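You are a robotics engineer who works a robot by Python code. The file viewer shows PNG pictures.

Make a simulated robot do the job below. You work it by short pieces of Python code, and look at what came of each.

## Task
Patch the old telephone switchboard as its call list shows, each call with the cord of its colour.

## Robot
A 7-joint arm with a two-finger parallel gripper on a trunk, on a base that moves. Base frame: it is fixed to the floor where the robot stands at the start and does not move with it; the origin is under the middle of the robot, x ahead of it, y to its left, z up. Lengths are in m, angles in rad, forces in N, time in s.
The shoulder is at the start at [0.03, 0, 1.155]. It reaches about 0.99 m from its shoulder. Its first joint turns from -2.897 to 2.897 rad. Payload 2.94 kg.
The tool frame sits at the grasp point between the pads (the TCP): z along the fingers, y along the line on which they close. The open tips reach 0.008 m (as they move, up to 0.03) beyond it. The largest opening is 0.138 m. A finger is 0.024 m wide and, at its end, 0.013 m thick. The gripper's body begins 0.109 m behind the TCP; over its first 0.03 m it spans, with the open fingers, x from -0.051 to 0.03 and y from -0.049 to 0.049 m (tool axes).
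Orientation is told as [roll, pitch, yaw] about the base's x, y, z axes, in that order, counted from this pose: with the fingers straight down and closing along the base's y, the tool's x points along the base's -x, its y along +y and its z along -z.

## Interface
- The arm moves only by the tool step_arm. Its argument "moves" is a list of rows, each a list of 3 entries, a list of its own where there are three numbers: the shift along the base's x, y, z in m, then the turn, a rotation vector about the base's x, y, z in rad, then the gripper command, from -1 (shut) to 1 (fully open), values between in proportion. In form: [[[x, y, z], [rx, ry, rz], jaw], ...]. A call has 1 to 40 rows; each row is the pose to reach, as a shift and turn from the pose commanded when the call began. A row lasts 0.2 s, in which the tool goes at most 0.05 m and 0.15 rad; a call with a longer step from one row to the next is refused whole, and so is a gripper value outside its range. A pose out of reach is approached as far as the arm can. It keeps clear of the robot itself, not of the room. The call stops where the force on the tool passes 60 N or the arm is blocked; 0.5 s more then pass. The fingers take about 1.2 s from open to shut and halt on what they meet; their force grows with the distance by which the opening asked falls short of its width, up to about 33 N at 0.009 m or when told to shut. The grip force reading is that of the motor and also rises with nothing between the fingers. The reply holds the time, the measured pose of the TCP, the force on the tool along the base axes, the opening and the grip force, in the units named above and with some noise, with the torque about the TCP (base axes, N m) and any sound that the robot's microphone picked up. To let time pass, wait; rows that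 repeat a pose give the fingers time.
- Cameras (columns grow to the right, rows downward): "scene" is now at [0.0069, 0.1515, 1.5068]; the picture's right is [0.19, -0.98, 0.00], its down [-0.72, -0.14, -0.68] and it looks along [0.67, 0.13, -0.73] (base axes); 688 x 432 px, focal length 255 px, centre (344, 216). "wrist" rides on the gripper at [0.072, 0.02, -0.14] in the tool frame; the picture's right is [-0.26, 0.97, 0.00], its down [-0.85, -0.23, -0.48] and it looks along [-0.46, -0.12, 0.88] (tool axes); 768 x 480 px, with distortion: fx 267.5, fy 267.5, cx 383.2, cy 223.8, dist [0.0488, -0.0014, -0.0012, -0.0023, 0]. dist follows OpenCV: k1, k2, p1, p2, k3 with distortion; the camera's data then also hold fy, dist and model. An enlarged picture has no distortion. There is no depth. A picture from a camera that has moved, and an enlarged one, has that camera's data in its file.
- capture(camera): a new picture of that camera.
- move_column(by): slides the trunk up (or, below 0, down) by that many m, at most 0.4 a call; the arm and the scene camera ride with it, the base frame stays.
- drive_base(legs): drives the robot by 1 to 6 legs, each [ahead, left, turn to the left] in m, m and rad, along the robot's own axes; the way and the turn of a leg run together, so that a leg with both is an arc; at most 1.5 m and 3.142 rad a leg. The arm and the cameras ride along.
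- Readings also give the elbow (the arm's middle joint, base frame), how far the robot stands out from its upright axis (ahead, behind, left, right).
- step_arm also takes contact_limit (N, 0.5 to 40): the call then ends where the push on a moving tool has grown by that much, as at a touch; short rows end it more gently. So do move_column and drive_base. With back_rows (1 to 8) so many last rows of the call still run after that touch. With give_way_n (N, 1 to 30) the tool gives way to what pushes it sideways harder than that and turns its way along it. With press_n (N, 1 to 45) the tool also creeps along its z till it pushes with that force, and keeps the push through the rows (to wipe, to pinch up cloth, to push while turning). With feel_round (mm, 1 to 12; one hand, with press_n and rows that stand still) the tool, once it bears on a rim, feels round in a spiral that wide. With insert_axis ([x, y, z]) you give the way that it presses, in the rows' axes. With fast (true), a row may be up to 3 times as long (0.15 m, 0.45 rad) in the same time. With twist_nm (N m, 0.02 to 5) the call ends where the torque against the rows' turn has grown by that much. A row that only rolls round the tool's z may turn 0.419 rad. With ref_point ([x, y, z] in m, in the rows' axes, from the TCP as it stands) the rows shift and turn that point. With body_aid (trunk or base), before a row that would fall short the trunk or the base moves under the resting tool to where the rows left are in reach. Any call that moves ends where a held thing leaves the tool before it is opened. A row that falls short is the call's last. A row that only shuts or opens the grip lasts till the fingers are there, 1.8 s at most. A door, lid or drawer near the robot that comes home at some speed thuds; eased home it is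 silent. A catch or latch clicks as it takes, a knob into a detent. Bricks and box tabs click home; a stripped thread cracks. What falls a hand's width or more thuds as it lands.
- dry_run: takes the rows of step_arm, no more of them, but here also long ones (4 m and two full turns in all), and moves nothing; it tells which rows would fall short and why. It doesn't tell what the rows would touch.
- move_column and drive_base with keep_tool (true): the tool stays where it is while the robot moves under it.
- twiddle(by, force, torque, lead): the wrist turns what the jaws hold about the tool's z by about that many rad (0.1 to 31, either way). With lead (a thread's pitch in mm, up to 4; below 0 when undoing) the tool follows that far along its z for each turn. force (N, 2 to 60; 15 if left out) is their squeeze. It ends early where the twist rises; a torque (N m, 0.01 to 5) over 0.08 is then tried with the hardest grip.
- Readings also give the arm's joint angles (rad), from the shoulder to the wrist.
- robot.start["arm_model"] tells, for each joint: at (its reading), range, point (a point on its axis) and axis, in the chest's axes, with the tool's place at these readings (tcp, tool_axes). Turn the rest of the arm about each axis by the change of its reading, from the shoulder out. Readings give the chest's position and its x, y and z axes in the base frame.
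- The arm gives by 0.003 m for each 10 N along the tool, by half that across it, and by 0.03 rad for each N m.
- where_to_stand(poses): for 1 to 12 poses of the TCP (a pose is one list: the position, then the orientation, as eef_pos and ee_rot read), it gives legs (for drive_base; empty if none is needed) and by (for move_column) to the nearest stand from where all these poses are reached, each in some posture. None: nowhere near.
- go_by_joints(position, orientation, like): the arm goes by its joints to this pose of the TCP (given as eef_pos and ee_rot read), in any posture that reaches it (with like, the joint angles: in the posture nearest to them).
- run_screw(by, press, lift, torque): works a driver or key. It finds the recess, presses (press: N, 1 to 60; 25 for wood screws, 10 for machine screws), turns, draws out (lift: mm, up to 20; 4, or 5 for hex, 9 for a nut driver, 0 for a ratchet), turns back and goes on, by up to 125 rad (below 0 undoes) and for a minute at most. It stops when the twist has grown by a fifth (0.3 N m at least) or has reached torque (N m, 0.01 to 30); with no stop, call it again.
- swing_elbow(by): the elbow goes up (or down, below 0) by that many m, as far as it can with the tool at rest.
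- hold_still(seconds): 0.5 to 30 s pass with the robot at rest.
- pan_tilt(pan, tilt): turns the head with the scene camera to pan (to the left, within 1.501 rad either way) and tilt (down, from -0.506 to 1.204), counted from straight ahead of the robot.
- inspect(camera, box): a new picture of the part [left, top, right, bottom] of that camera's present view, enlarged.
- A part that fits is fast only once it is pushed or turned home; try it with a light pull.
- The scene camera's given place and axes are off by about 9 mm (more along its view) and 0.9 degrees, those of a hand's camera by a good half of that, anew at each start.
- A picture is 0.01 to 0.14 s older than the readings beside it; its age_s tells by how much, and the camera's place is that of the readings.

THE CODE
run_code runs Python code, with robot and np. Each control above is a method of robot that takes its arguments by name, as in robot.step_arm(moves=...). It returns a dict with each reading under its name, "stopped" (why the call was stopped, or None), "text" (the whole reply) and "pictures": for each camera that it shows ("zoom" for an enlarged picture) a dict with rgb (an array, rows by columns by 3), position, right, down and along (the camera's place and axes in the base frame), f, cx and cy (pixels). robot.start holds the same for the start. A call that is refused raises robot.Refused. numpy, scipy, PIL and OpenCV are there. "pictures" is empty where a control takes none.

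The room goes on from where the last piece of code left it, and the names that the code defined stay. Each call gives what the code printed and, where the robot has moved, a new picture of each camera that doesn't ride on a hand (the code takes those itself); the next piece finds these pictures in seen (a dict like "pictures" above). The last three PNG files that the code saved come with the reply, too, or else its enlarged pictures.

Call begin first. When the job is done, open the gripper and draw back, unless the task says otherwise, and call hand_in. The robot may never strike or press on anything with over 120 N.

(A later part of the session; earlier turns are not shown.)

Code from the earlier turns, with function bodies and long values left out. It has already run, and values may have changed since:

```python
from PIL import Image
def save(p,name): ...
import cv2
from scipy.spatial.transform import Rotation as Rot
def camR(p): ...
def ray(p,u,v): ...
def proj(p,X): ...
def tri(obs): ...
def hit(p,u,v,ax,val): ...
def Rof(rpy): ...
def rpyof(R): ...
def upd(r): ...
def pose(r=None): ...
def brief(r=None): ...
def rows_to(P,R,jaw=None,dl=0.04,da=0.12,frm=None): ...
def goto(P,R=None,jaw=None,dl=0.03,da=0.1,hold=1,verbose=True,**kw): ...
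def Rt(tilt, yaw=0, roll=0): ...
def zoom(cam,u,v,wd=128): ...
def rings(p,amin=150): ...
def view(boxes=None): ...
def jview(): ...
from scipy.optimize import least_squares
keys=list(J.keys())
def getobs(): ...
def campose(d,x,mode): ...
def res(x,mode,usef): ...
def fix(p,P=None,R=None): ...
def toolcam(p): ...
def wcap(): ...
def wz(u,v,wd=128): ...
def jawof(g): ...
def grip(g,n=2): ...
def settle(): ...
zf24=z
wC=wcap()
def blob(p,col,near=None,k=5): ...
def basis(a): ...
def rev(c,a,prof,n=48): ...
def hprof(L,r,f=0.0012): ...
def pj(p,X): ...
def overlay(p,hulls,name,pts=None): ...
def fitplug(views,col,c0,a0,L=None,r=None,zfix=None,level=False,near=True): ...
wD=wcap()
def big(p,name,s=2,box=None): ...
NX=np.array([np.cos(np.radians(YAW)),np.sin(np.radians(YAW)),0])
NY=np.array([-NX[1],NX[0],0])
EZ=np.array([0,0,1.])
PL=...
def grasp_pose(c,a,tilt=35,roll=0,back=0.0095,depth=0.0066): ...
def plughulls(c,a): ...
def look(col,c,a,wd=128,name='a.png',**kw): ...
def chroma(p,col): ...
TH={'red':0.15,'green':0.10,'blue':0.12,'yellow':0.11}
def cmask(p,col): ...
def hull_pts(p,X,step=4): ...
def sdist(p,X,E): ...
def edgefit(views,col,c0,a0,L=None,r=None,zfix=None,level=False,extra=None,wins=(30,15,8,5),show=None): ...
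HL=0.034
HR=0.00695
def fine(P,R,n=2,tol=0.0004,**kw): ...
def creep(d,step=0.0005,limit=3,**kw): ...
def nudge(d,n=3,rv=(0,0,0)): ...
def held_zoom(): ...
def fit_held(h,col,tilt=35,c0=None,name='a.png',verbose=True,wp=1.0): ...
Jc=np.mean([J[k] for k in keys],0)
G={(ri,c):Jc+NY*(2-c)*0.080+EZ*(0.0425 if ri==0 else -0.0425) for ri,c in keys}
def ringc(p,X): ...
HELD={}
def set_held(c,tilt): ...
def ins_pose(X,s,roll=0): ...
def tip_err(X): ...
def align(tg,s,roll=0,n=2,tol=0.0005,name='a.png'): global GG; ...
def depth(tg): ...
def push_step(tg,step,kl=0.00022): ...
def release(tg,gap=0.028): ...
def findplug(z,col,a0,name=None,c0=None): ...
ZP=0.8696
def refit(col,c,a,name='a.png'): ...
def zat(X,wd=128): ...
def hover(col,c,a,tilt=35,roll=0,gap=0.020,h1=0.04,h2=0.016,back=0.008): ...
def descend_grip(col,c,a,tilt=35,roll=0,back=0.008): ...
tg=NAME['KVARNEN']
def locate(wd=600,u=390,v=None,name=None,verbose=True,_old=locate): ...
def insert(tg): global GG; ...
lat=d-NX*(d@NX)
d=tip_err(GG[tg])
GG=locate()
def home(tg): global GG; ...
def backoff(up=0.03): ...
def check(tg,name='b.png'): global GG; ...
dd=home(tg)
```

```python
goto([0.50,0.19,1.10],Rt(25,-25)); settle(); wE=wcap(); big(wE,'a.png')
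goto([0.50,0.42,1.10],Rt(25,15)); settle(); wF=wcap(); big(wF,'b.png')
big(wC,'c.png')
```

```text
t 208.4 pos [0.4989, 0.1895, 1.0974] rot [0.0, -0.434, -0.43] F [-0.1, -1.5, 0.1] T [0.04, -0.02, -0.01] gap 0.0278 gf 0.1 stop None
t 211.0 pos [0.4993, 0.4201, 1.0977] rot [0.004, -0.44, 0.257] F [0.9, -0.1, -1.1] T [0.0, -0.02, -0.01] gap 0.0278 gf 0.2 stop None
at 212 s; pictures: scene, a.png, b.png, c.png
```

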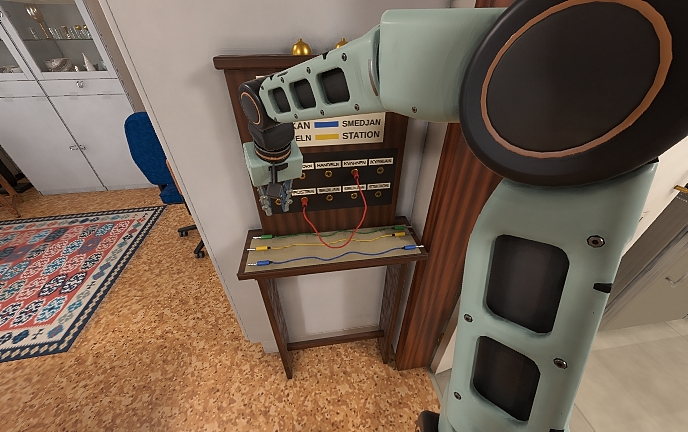

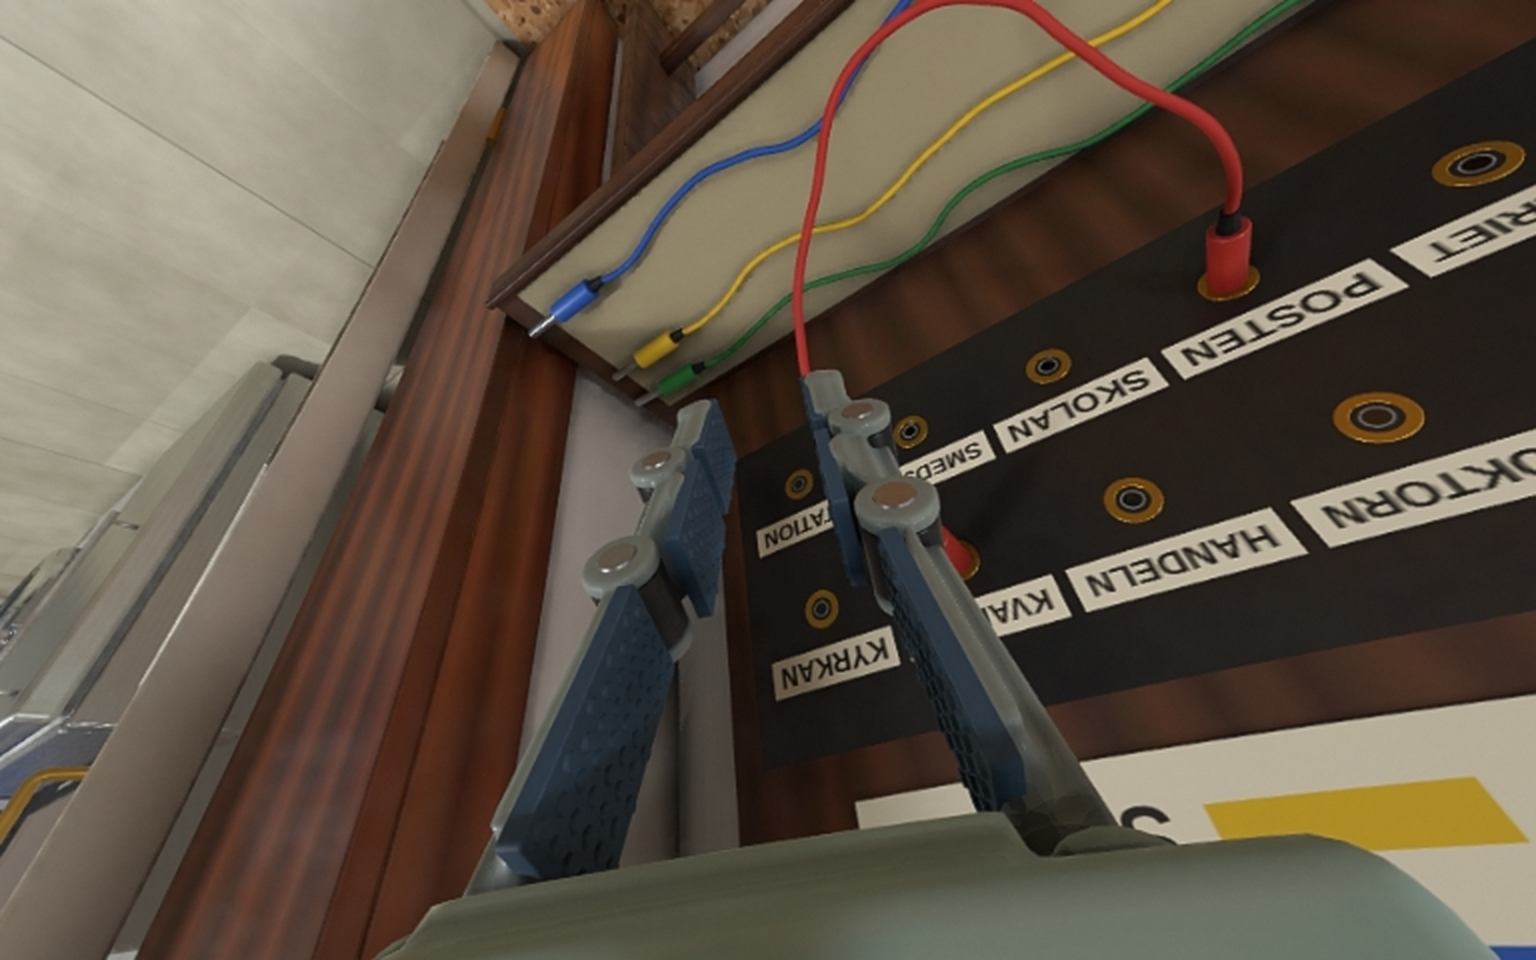

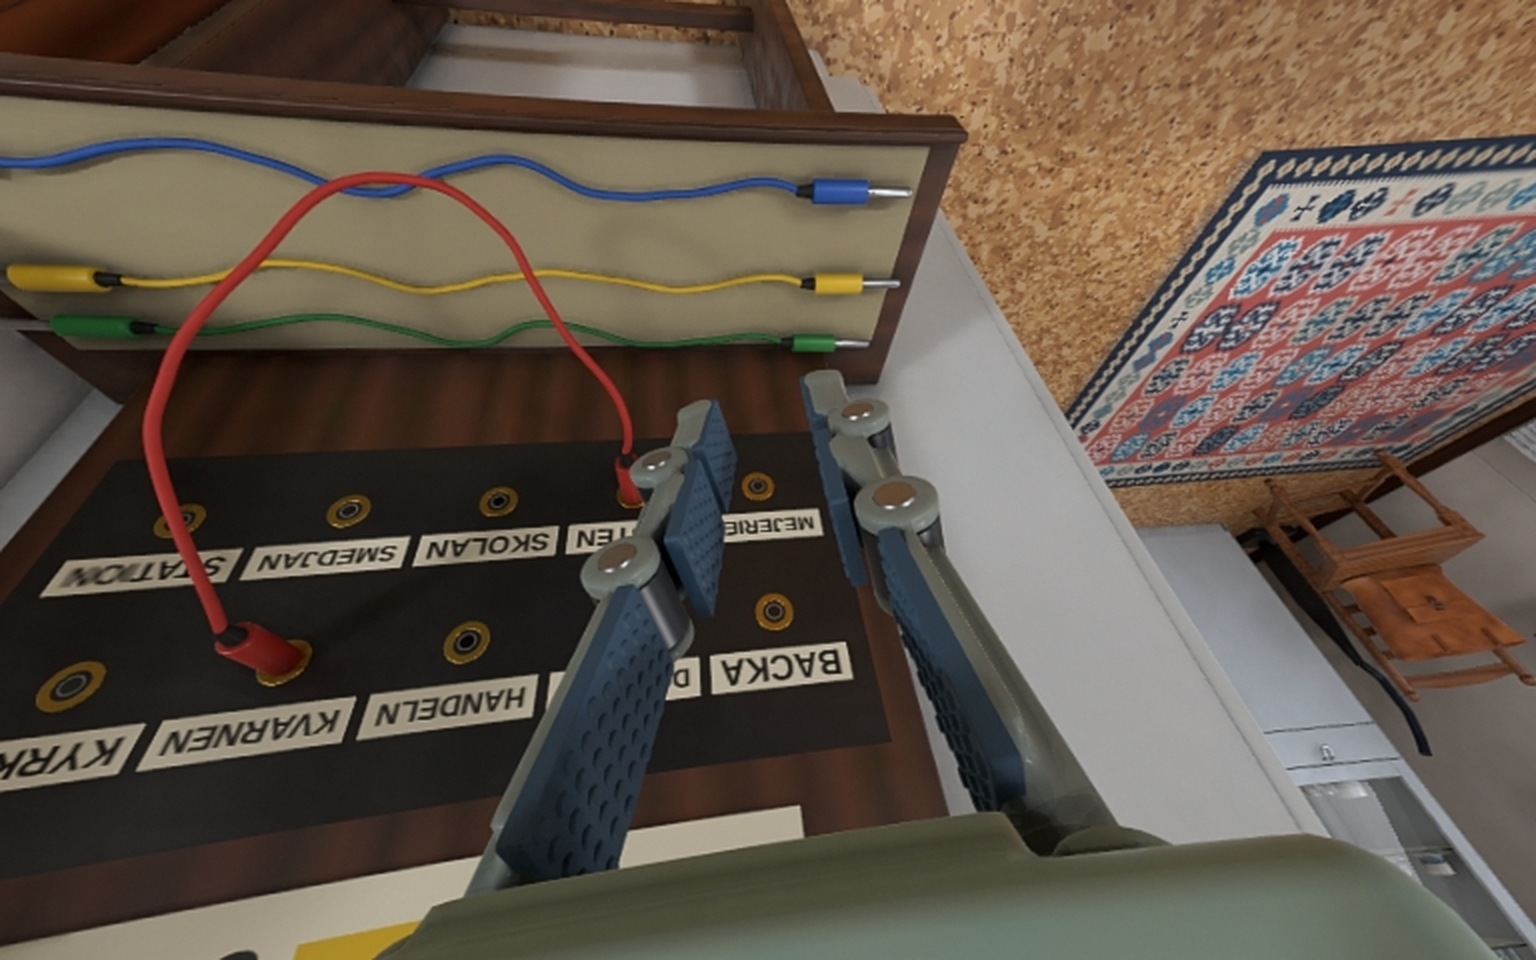

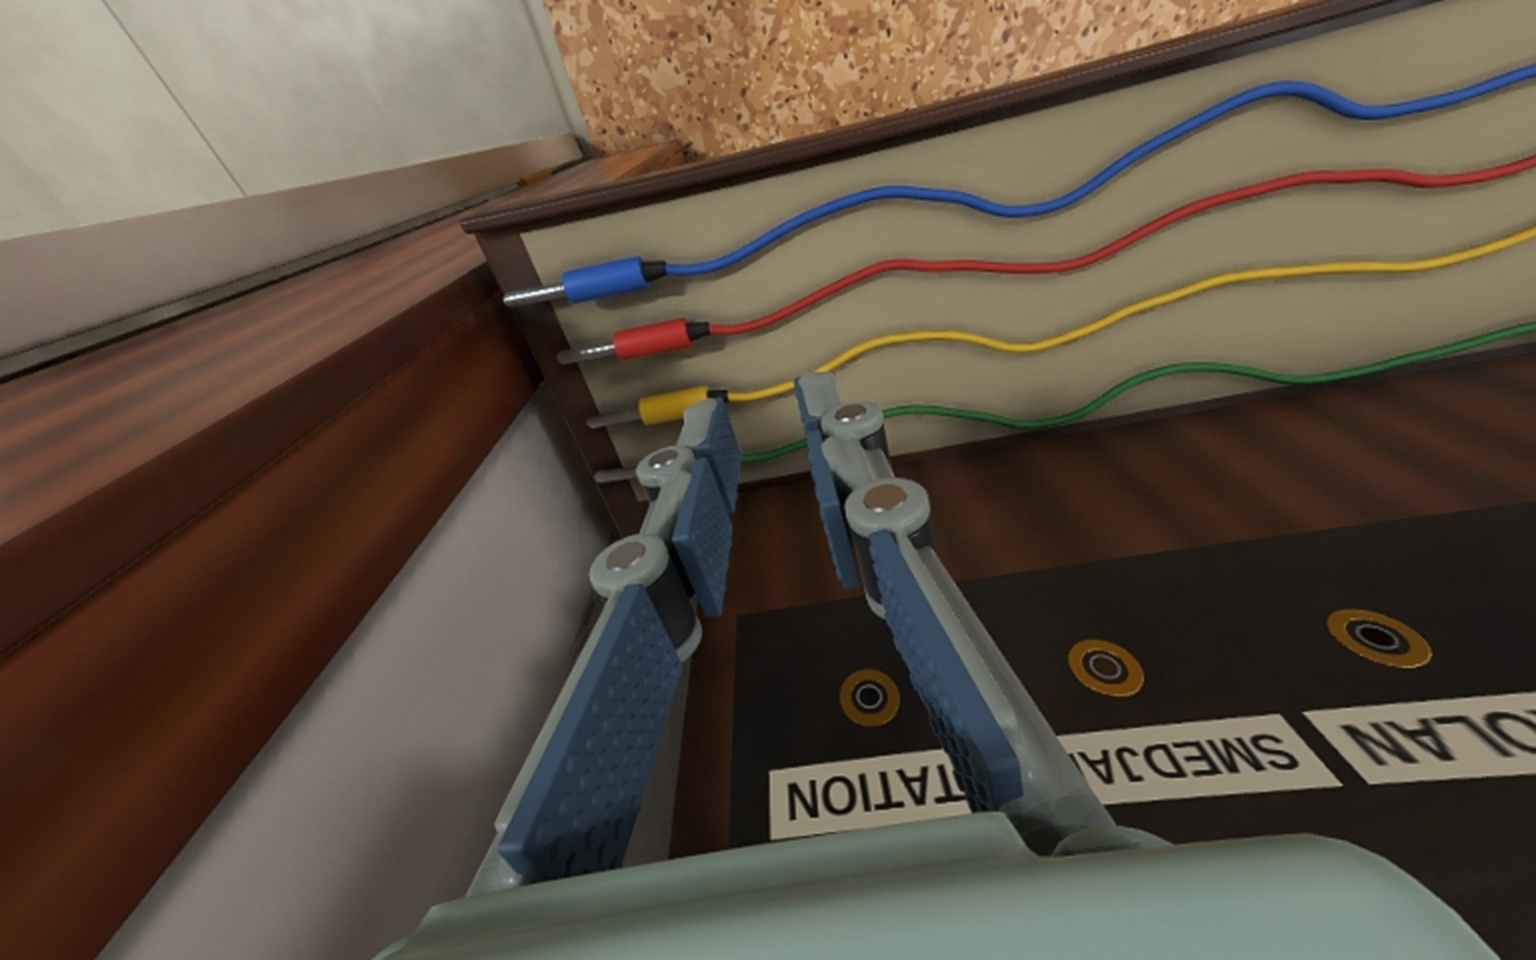

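```python
def board(X):
    X=np.atleast_2d(X); d=X-Jc; return np.c_[-d@NX,X[:,1],X[:,2]].squeeze()
def vedge(o1,o2):
    A=[];b=[]
    for p,u,v in (o1,o2):
        o,d=ray(p,u/2,v/2); n=np.array([-d[1],d[0]]); A.append(n); b.append(n@o[:2])
    return np.linalg.solve(A,b)
print('frame front edge',vedge((wE,318,955),(wC,0,540)),' 2nd',vedge((wE,365,955),(wC,0,655)),' back',vedge((wE,530,700),(wC,100,955)))
print('shelf back-left',hit(wF,880/2,383/2,2,0.862),'shelf front-left',hit(wF,967/2,135/2,2,0.872),'shelf back-right',hit(wD,550/2,585/2,2,0.862))
# scene camera refinement
sz=zoom('scene',327,215,200); det=rings(sz,40); uvp=pj(sz,np.array([G[k] for k in keys])); print(len(det))
M=[(keys[np.linalg.norm(uvp-[a,b],axis=1).argmin()],a,b) for a,b,s in det]
def adj(p,x):
    q=dict(p); Rc=camR(p); q['position']=p['position']+Rc@x[:3]; q['right'],q['down'],q['along']=(Rc@Rot.from_rotvec(x[3:]).as_matrix()).T; return q
f=lambda x: np.r_[np.concatenate([(pj(adj(sz,x),G[k])[0]-[a,b])/0.3 for k,a,b in M]),x[:3]/0.009,x[3:]/0.015]
s=least_squares(f,np.zeros(6)); SX=s.x; print(SX,np.abs(s.fun[:-6]).max()*0.3)
def sz_(u,v,wd): return adj(zoom('scene',u,v,wd),SX)
sz=adj(sz,SX)
def carve(views,col,smax=0.2,th=None,zr=(0.86,1.11),yr=(0.0,0.55)):
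    g=np.stack(np.meshgrid(np.arange(0.0,smax,0.002),np.arange(*yr,0.002),np.arange(*zr,0.002),indexing='ij'),-1).reshape(-1,3)
    X=Jc+np.outer(-g[:,0],NX)+np.outer(g[:,1]-Jc[1],NY); X[:,2]=g[:,2]
    for p in views:
        ch=chroma(p,col); m=ch>(th or TH[col])
        if col=='red': m&=(p['rgb'][...,0]>75)&(chroma(p,'yellow')<0.07)&(ch>0.22)
        m=cv2.dilate(m.astype(np.uint8),np.ones((3,3),np.uint8))
        uv=np.round(proj(p,X) if 'dist' in p else pj(p,X)).astype(int); ok=(uv[:,0]>=0)&(uv[:,1]>=0)&(uv[:,0]<m.shape[1])&(uv[:,1]<m.shape[0])
        X=X[ok];uv=uv[ok]; X=X[m[uv[:,1],uv[:,0]]>0]
    return X
def plot3(sets,name):
    im=np.full((620,1300,3),255,np.uint8); k=1600
    for X,colr in sets:
        for s,y,z in np.atleast_2d(board(X)):
            cv2.circle(im,(int((0.56-y)*k),int((1.2-z)*k)),1,colr,-1); cv2.circle(im,(int(1280-s*k),int((1.2-z)*k)),1,colr,-1)
    for y in np.arange(0,0.56,0.05): cv2.putText(im,'%.2f'%y,(int((0.56-y)*k)-15,610),0,0.4,(0,0,0)); cv2.line(im,(int((0.56-y)*k),0),(int((0.56-y)*k),590),(220,220,220))
    for s in np.arange(0,0.21,0.05): cv2.putText(im,'%.2f'%s,(int(1280-s*k)-15,610),0,0.4,(0,0,0)); cv2.line(im,(int(1280-s*k),0),(int(1280-s*k),590),(220,220,220))
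    for z in np.arange(0.85,1.2,0.05): cv2.putText(im,'%.2f'%z,(905,int((1.2-z)*k)),0,0.4,(0,0,0)); cv2.line(im,(0,int((1.2-z)*k)),(1300,int((1.2-z)*k)),(220,220,220))
    for kk in keys: cv2.circle(im,(int((0.56-G[kk][1])*k),int((1.2-G[kk][2])*k)),15,(200,150,0),1)
    Image.fromarray(im).save(name)
XR=carve([sz,wF,wE],'red'); print(len(XR)); plot3([(XR,(255,0,0))],'a.png')
```

```text
frame front edge [ 0.5022 -0.0153]  2nd [ 0.5137 -0.0086]  back [ 0.5712 -0.0301]
shelf back-left [0.722 0.558 0.862] shelf front-left [0.5116 0.5641 0.872 ] shelf back-right [ 0.6909 -0.0168  0.862 ]
5
[-0.008  -0.0027 -0.0122  0.0206 -0.0105 -0.0023] 0.06422459091697874
4587
at 212 s; pictures: a.png
```

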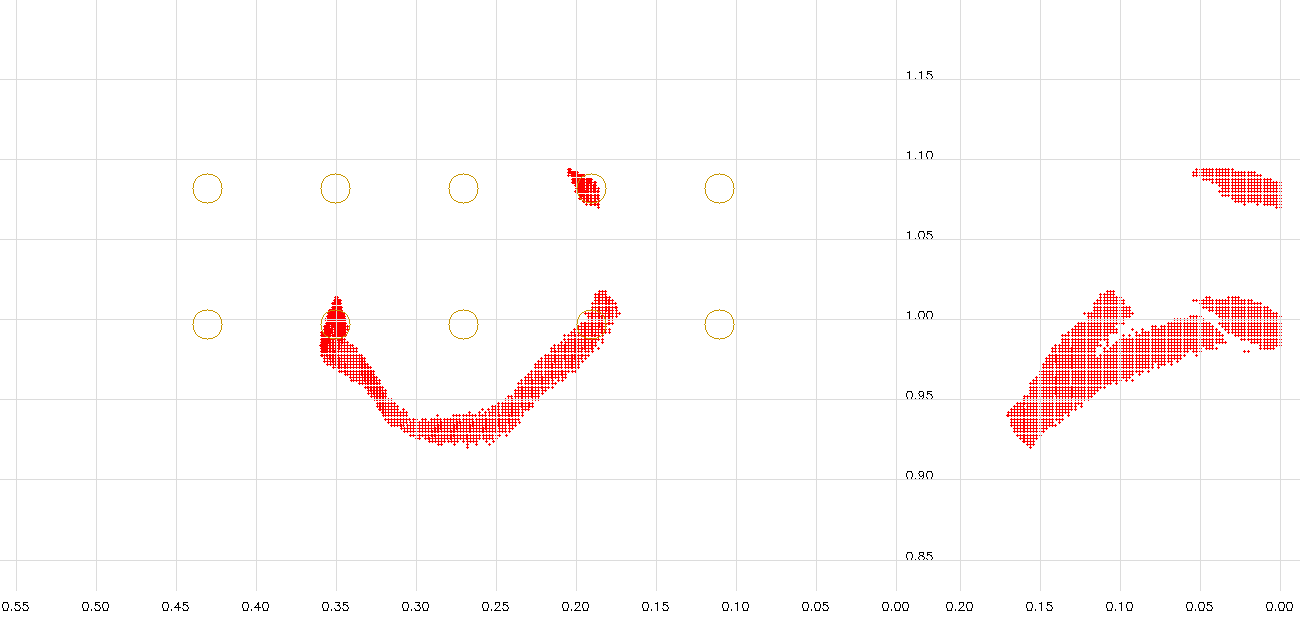

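```python
tc=toolcam(zf24)
for uv in [(578,197),(654,205),(660,400),(765,410)]: print(uv,hit(tc,*uv,0,0.0135))
cg=np.r_[PL['green','R'],ZP]; ag=-NY
goto([0.46,0.30,1.10],Rt(20,0),dl=0.02); goto([0.47,0.09,1.05],Rt(10,-30),dl=0.02)
goto([0.53,0.05,0.98],Rt(5,-70,5),dl=0.015,da=0.07,contact_limit=4)
grip(0.019)
Pg,Rg=grasp_pose(cg,ag,15,11,back=0.012,depth=0.003); print(Pg)
r=goto(Pg+[-0.025,0,0.04],Rg,dl=0.01,da=0.05,contact_limit=3); r=settle(); print(r['joint angles'],r['elbow'])
w=wcap(); save(w,'b.png')
cg,ag,z=refit('green',cg,ag); save(sz_(385,190,170),'c.png')
```

```text
(578, 197) [ 0.0135  0.0248 -0.0153]
(654, 205) [ 0.0135  0.0316 -0.0211]
(660, 400) [ 0.0135  0.0256 -0.0536]
(765, 410) [ 0.0135  0.0325 -0.0577]
t 213.3 pos [0.4593, 0.2985, 1.1019] rot [0.001, -0.348, 0.003] F [0.3, -0.1, -0.3] T [0.02, 0.02, 0.03] gap 0.0278 gf 0.0 stop None
t 216.0 pos [0.4708, 0.0899, 1.0532] rot [-0.003, -0.174, -0.521] F [0.0, -0.1, 0.3] T [-0.02, -0.02, 0.01] gap 0.0278 gf 0.2 stop None
t 220.5 pos [0.529, 0.052, 0.9789] rot [0.087, -0.084, -1.235] F [0.2, -0.5, 0.1] T [0.02, 0.03, -0.01] gap 0.0278 gf 0.0 stop None
t 221.3 pos [0.5289, 0.0521, 0.9789] rot [0.082, -0.091, -1.236] F [0.4, -0.4, -0.4] T [-0.01, 0.01, 0.0] gap 0.0188 gf 0.2 stop None
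[0.6192 0.0409 0.8938]
t 225.1 pos [0.5946, 0.0404, 0.934] rot [0.199, -0.257, -1.669] F [0.3, 0.4, 0.4] T [0.0, 0.0, -0.01] gap 0.0188 gf 0.0 stop None
[0.389, 0.661, 0.284, 1.4, -0.515, 0.932, 1.735] [0.2205, 0.1458, 1.3207]
green c [0.6231 0.0341 0.8696] yaw -118.2 from panel 0.0279 res 1.24
at 226 s; pictures: scene, b.png, a.png, c.png
```

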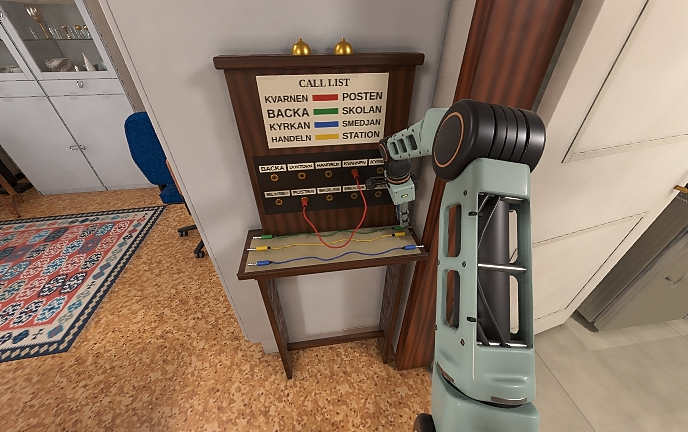

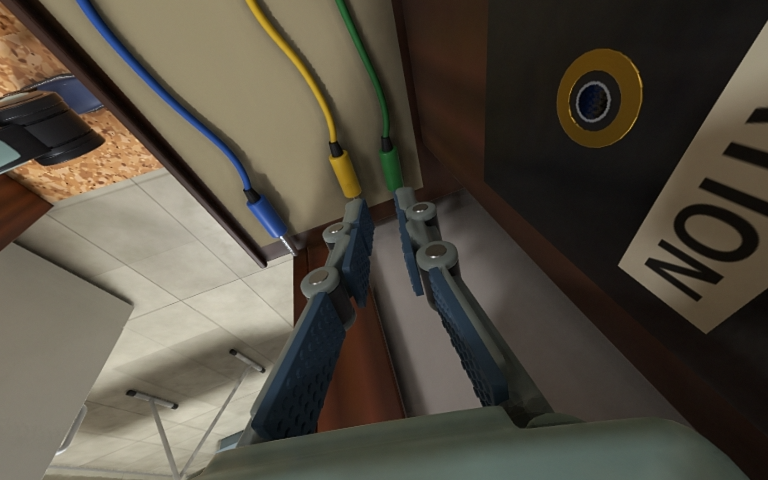

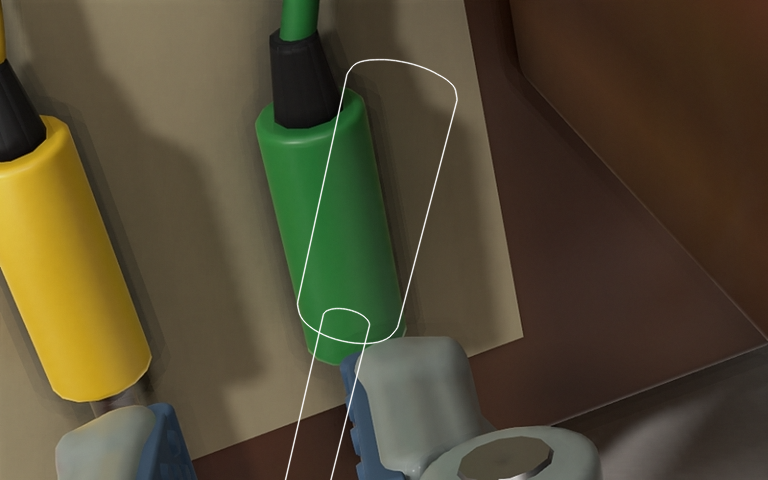

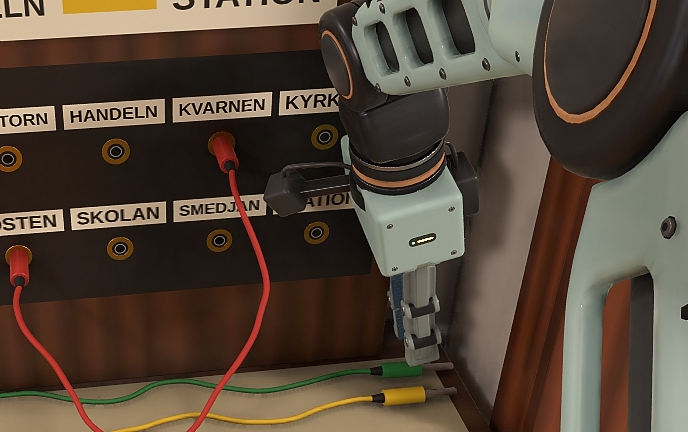

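```python
def best_init(z,col,c0,a0,rng=0.016,yaws=(-15,-7,0,7,15)):
    m=cv2.resize((chroma(z,col)>TH[col]).astype(np.float32),None,fx=0.25,fy=0.25,interpolation=cv2.INTER_AREA); best=(-1e9,)
    a0=np.array([a0[0],a0[1],0.]);a0/=np.linalg.norm(a0)
    for yw in yaws:
        a=Rot.from_euler('z',yw,degrees=True).apply(a0); X0=rev(np.zeros(3),a,[(-HL/2,HR),(HL/2,HR)],12)
        for dx in np.arange(-rng,rng+1e-9,0.002):
            for dy in np.arange(-rng,rng+1e-9,0.002):
                c=np.r_[c0[0]+dx,c0[1]+dy,ZP]; h=cv2.convexHull((pj(z,X0+c)/4).astype(np.float32)); t=np.zeros(m.shape,np.uint8); cv2.fillConvexPoly(t,np.round(h).astype(np.int32),1)
                A=cv2.contourArea(h); sc=(m[t>0].sum())/max(A,1)
                if sc>best[0]: best=(sc,c,a)
    return best[1],best[2]
def refit(col,c,a,name='a.png',z=None,**kw):
    z=z or zat(np.array(c)+0.005*np.array(a),128); c0,a0=best_init(z,col,c,a,**kw)
    return (*findplug(z,col,a0,name,c0=c0),z)
cg,ag,z=refit('green',np.r_[PL['green','R'],ZP],-NY,z=z)
cy,ay,_=refit('yellow',[0.588,0.046,ZP],-NY,z=z,name=None)
print('cab corner',board(hit(z,525,75,2,0.861)),'mat corner',board(hit(z,523,337,2,0.8626)))
```

```text
green c [0.6173 0.0329 0.8696] yaw -95.1 from panel 0.0337 res 0.46
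yellow c [0.5833 0.0437 0.8696] yaw -93.5 from panel 0.0682 res 0.51
cab corner [0.0028 0.0381 0.861 ] mat corner [ 0.0095 -0.0007  0.8626]
at 226 s; pictures: a.png
```

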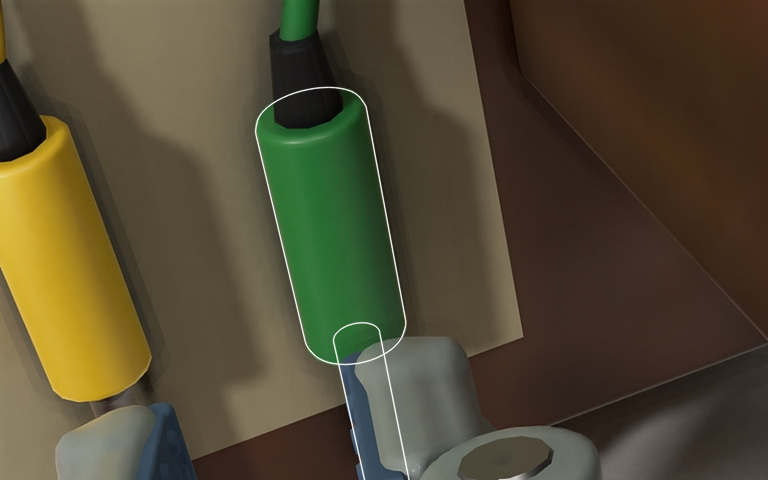

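```python
Pg,Rg=grasp_pose(cg,ag,15,11,back=0.012,depth=0.003)
r=goto(Pg+[-0.004,0,0.018],Rg,dl=0.002,da=0.02,contact_limit=3); r=settle(); print(r['mean force'])
cg,ag,z=refit('green',cg,ag,rng=0.006); P,R=pose(); print('in tool',R.T@(cg-P),R.T@ag); save(sz_(395,200,130),'c.png'); save(wcap(),'b.png')
```

```text
t 228.8 pos [0.6099, 0.0413, 0.9111] rot [0.199, -0.249, -1.714] F [-0.1, -0.2, -0.2] T [0.0, 0.0, 0.03] gap 0.0188 gf 0.1 stop None
[0.33, 0.09, -0.13]
green c [0.6178 0.0328 0.8696] yaw -95.0 from panel 0.0332 res 0.50
in tool [0.003  0.0005 0.043 ] [-0.9676  0.0062  0.2523]
at 229 s; pictures: scene, a.png, c.png, b.png
```

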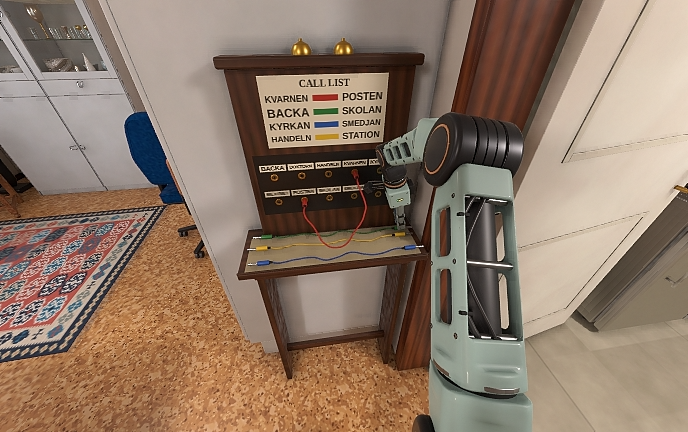

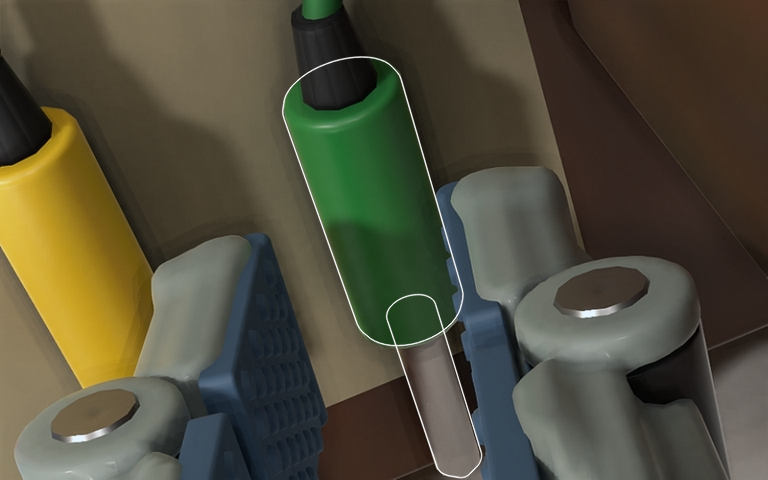

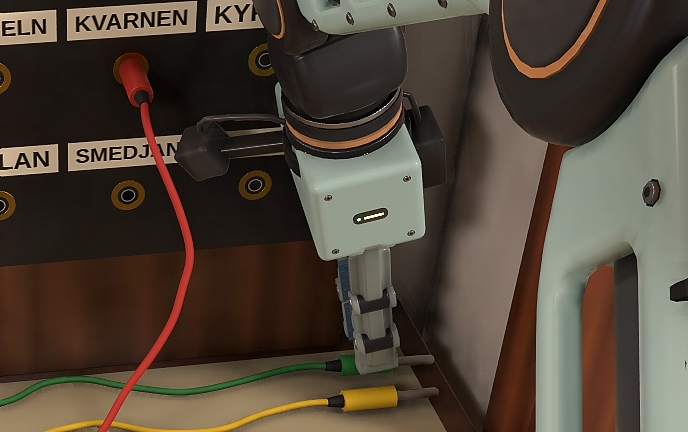

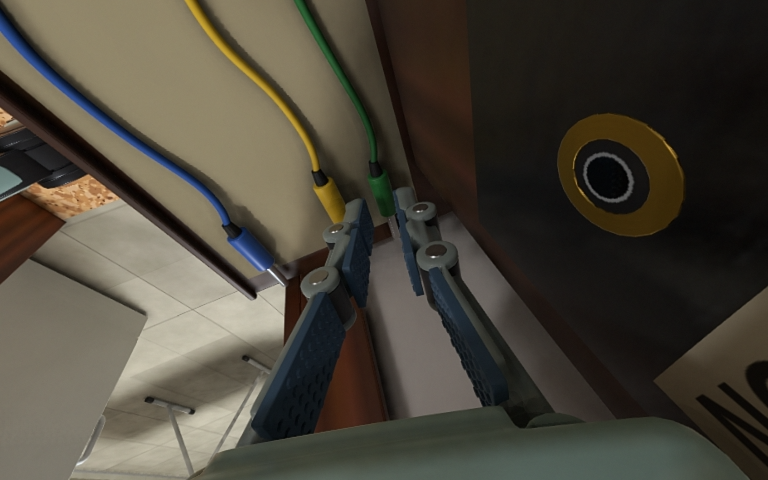

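```python
Pg,Rg=grasp_pose(cg,ag,15,11,back=0.012,depth=0.003)
r=creep(Pg+[-0.0006,0,0.003]-pose()[0],step=0.001,limit=3)
if not r['stopped']: r=creep(Rg[:,2]*0.008,step=0.0004,limit=2.5)
r=settle(); print((pose()[0]-Pg)*1e3,r['mean force'])
cg,ag,z=refit('green',cg,ag,rng=0.004); P,R=pose(); print('in tool',R.T@(cg-P),R.T@ag)
```

```text
t 232.6 pos [0.6136, 0.0384, 0.8962] rot [0.199, -0.249, -1.714] F [0.3, 1.0, 0.0] T [-0.04, 0.03, -0.01] gap 0.0188 gf 0.0 stop None
t 235.7 pos [0.614, 0.0393, 0.8937] rot [0.199, -0.249, -1.714] F [-0.2, -0.1, 0.3] T [-0.01, -0.03, 0.01] gap 0.0182 gf 0.1 stop stopped in row 13: the force on the tool changed by as much as was asked; the commanded pose now lies on the row's line, as far along as the tool got
[ 0.3223 -0.7972 -0.0876] [0.35, -0.32, 0.36]
green c [0.6183 0.0346 0.8696] yaw -95.2 from panel 0.0328 res 1.09
in tool [0.0019 0.     0.0249] [-0.9678  0.0027  0.2516]
at 236 s; pictures: scene, a.png
```

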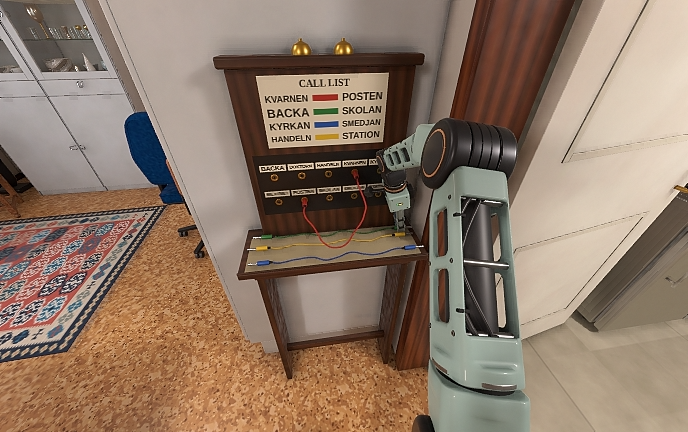

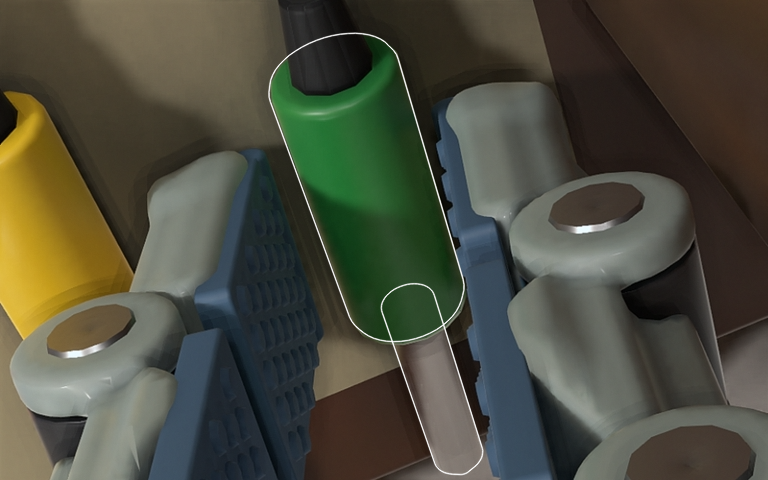

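```python
grip(0.009,3); r=settle(); print(r['mean force']); h0=held_zoom(); save(h0,'a.png')
goto(pose()[0]+[-0.001,0,0.006],dl=0.002); settle(); brief(); h1=held_zoom(); save(h1,'b.png')
```

```text
t 237.1 pos [0.6139, 0.0396, 0.8934] rot [0.201, -0.249, -1.713] F [0.2, 0.6, -1.0] T [0.01, -0.01, -0.01] gap 0.0139 gf 15.1 stop None
[0.04, 0.12, 0.23]
t 238.8 pos [0.6138, 0.0392, 0.8998] rot [0.199, -0.249, -1.713] F [-0.1, -0.1, -0.1] T [-0.02, 0.0, 0.02] gap 0.0139 gf 15.1 stop None
t 239.3 pos [0.6139, 0.0391, 0.8998] rot [0.199, -0.249, -1.713] F [-0.2, -0.9, 0.0] T [0.01, 0.01, 0.02] gap 0.0139 gf 15.8 stop None
at 239 s; pictures: scene, a.png, b.png
```

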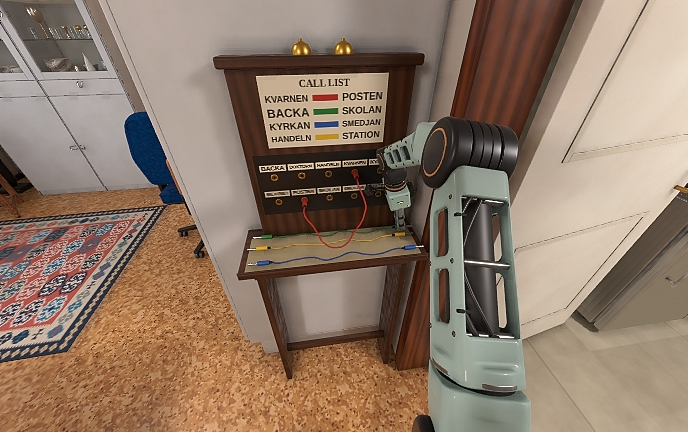

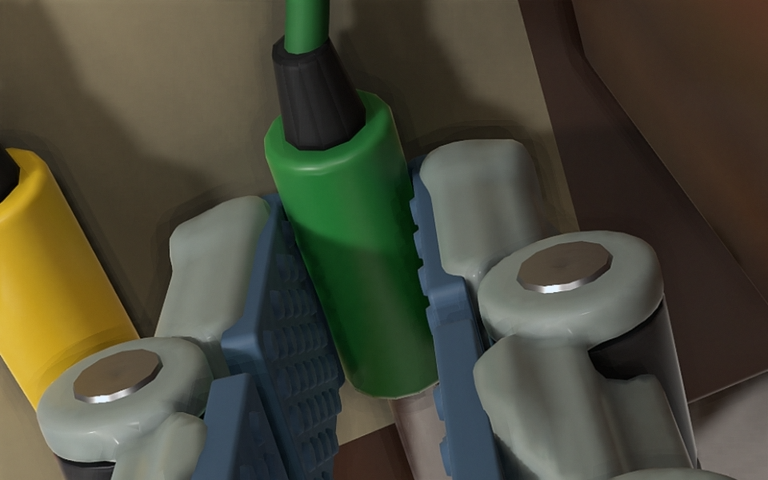

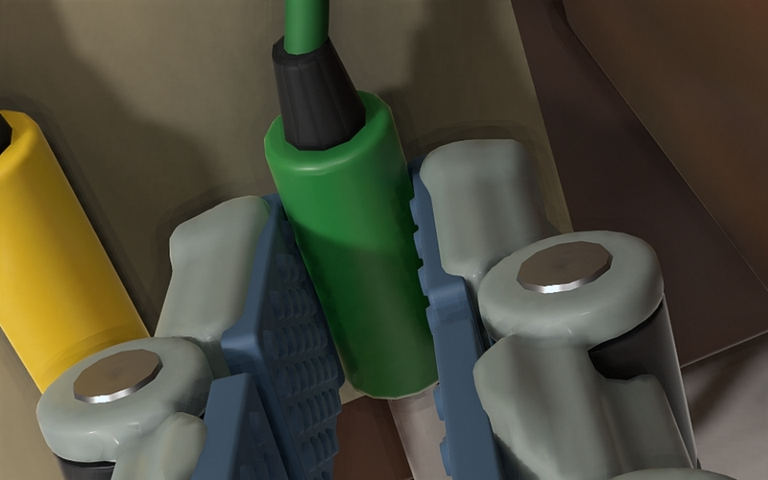

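```python
def held_pose(cw,yaw,tilt,roll=0):
    R=Rt(tilt,yaw,roll); return np.array(cw)-R@HELD['c'],R
set_held([0.0019,0,0.0249],14.6)
goto(pose()[0]+[-0.003,0,0.016],dl=0.004)
P,R=held_pose([0.551,0.040,ZP+0.022],-93,14.6); goto(P,R,dl=0.005,da=0.03,contact_limit=3); settle()
z=zat([0.553,0.04,ZP],200); cy,ay,_=refit('yellow',[0.586,0.045,ZP],-NY,z=z,name=None,rng=0.008); cb,ab,_=refit('blue',[0.519,0.038,ZP],-NY,z=z,name=None,rng=0.008)
overlay(z,plughulls(cy,ay)+plughulls(cb,ab),'a.png'); save(sz_(385,215,150),'b.png')
```

```text
t 240.6 pos [0.6106, 0.0389, 0.9155] rot [0.201, -0.249, -1.713] F [0.1, 0.2, 0.8] T [0.02, 0.01, 0.03] gap 0.0139 gf 15.6 stop None
t 243.5 pos [0.5515, 0.0447, 0.9156] rot [-0.004, -0.262, -1.628] F [0.5, 0.1, -0.5] T [0.02, 0.0, -0.04] gap 0.0139 gf 14.9 stop None
yellow c [0.5843 0.0446 0.8696] yaw -93.4 from panel 0.0672 res 0.56
blue c [0.5169 0.0405 0.8696] yaw -92.8 from panel 0.1343 res 0.53
at 244 s; pictures: scene, a.png, b.png
```

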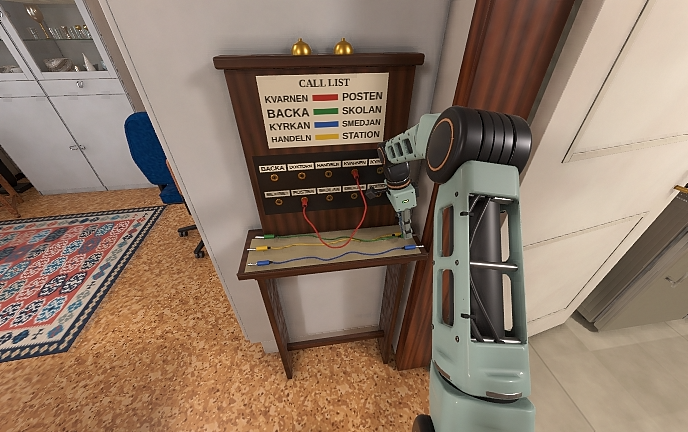

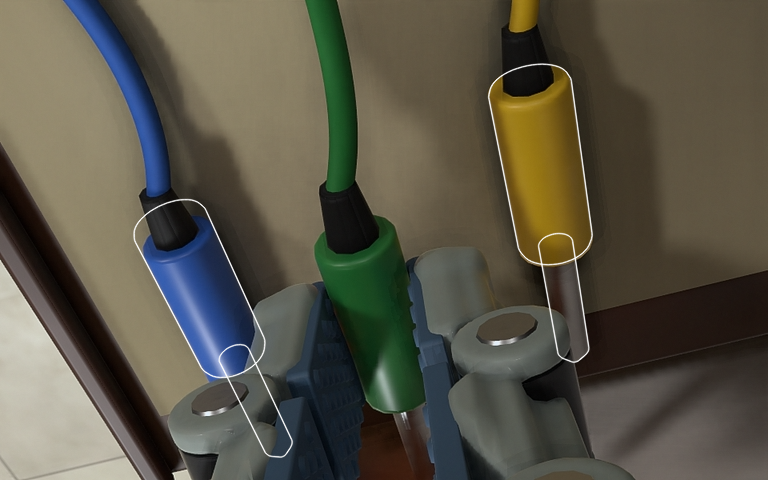

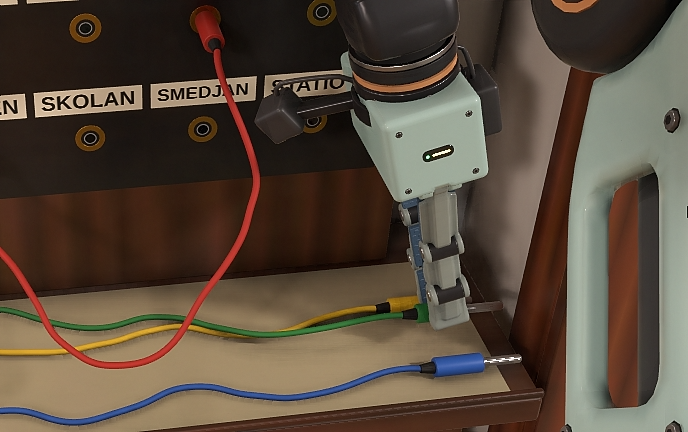

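```python
def set_down(dz_fast):
    r=creep([0,0,-dz_fast],step=0.0012,limit=3)
    if not r['stopped']: r=creep([0,0,-0.008],step=0.0004,limit=2)
    r=settle(); print(r['mean force'])
P,R=pose(); cw=P+R@HELD['c']; set_down(cw[2]-ZP-0.003)
P,R=pose(); cw=P+R@HELD['c']; print(cw)
grip(0.018); settle(); cg,ag,z=refit('green',np.r_[cw[:2],ZP],R@HELD['a'],rng=0.004)
Pg,Rg=grasp_pose(cg,ag,22,0,back=0.011)
r=goto(Pg+[0,0,0.004],Rg,dl=0.002,da=0.02,contact_limit=3); settle()
cg,ag,z=refit('green',cg,ag,rng=0.004,name='b.png'); save(sz_(385,215,150),'c.png')
```

```text
t 247.7 pos [0.553, 0.0463, 0.8975] rot [-0.004, -0.262, -1.628] F [0.1, 0.2, 0.3] T [0.05, -0.01, -0.02] gap 0.0139 gf 15.4 stop None
t 250.3 pos [0.5509, 0.0456, 0.8945] rot [-0.004, -0.26, -1.628] F [0.5, -0.3, -0.2] T [0.01, 0.02, 0.02] gap 0.0139 gf 15.7 stop stopped in row 10: the force on the tool changed by as much as was asked; the commanded pose now lies on the row's line, as far along as the tool got
[0.37, -0.51, 0.38]
[0.5505 0.041  0.8699]
t 251.8 pos [0.5499, 0.0436, 0.8943] rot [-0.004, -0.26, -1.628] F [-0.2, 0.5, 0.0] T [0.01, -0.01, -0.01] gap 0.0182 gf 0.1 stop None
green c [0.5478 0.0392 0.8696] yaw -100.7 from panel 0.1035 res 0.50
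t 254.5 pos [0.5501, 0.0483, 0.8963] rot [0.006, -0.38, -1.751] F [0.9, 1.0, 0.2] T [-0.05, -0.02, 0.01] gap 0.0182 gf 0.1 stop None
green c [0.5479 0.0387 0.8696] yaw -100.5 from panel 0.1033 res 0.98
at 255 s; pictures: scene, a.png, b.png, c.png
```

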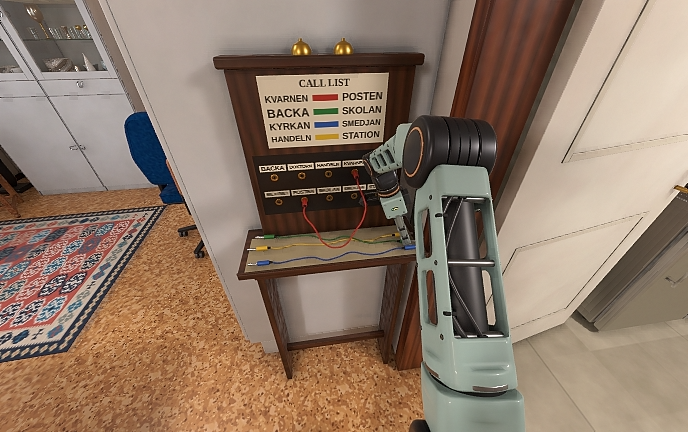

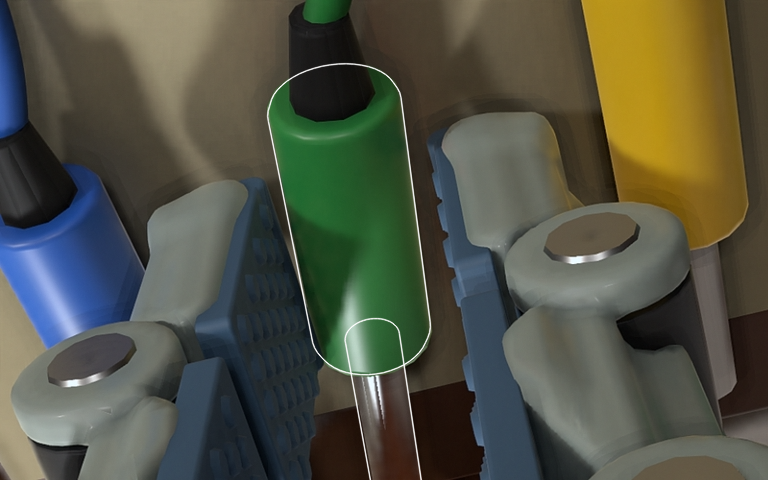

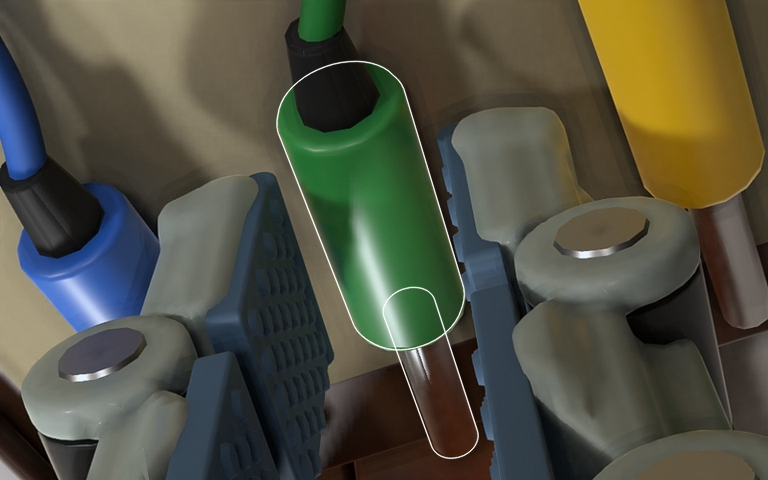

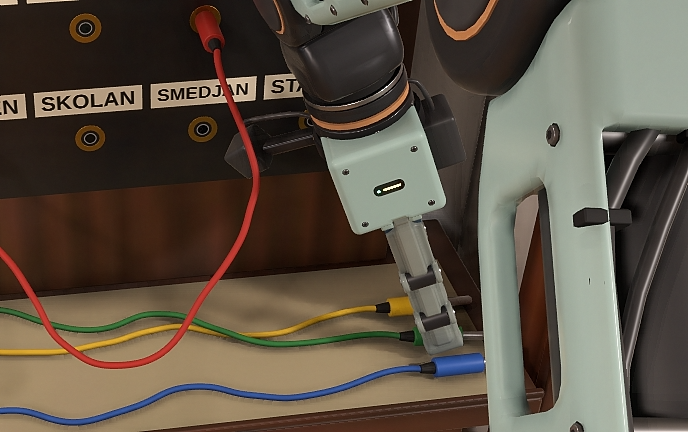

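```python
ct,at=descend_grip('green',cg,ag,22,0,0.011)
set_held(ct*[1,0,1]+[0,-0.0008,0],np.degrees(np.arctan2(at[2],-at[0])))
P,R=pose(); cw=P+R@HELD['c']
goto(P+[0,0,0.015],dl=0.005,contact_limit=3)
P,R=held_pose(cw+[0,0,0.025],-100,6); goto(P,R,dl=0.005,da=0.04,contact_limit=3); settle()
hc,ha=fit_held(held_zoom(),'green',tilt=HELD['tilt'],c0=HELD['c'],name='b.png'); save(sz_(335,215,220),'c.png')
```

```text
t 256.1 pos [0.5508, 0.0502, 0.8937] rot [0.004, -0.38, -1.751] F [-0.8, 1.1, -0.6] T [-0.01, 0.01, -0.01] gap 0.0182 gf 0.1 stop None
t 258.8 pos [0.5512, 0.0491, 0.8923] rot [0.004, -0.38, -1.751] F [0.7, 0.3, 0.7] T [0.05, 0.0, -0.01] gap 0.0182 gf 0.1 stop stopped in row 11: the force on the tool changed by as much as was asked; the commanded pose now lies on the row's line, as far along as the tool got
above plan mm [1.6259 1.1233 1.2543] [0.48, -0.31, 0.33]
pos [0.5513, 0.0485, 0.8936] meanF [0.26, 0.3, -0.01] T [0.03, -0.01, -0.02] gap 0.0182 None
green c [0.5487 0.0381 0.8696] yaw -100.4 from panel 0.1025 res 0.44
in tool [-0.001  -0.0008  0.0263] [-0.9287 -0.0022  0.3709]
t 261.7 pos [0.5514, 0.0485, 0.8931] rot [0.004, -0.38, -1.751] F [-0.1, 0.8, 0.0] T [0.03, -0.01, -0.02] gap 0.0141 gf 32.7 stop None
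[-0.39, -0.09, -0.17]
t 263.4 pos [0.5501, 0.0503, 0.9065] rot [0.004, -0.38, -1.751] F [0.2, 0.4, -0.2] T [-0.01, 0.03, 0.02] gap 0.0141 gf 32.7 stop None
t 265.4 pos [0.5498, 0.041, 0.9195] rot [-0.003, -0.106, -1.749] F [0.2, -0.7, -0.7] T [0.02, 0.01, -0.04] gap 0.0141 gf 33.1 stop None
held c [-0.0007 -0.0006  0.0243] a [-0.924  -0.0009  0.3824] tilt 22.5 tip [-0.0442 -0.0007  0.0423] res 0.42 n 97
at 266 s; pictures: scene, a.png, b.png, c.png
```

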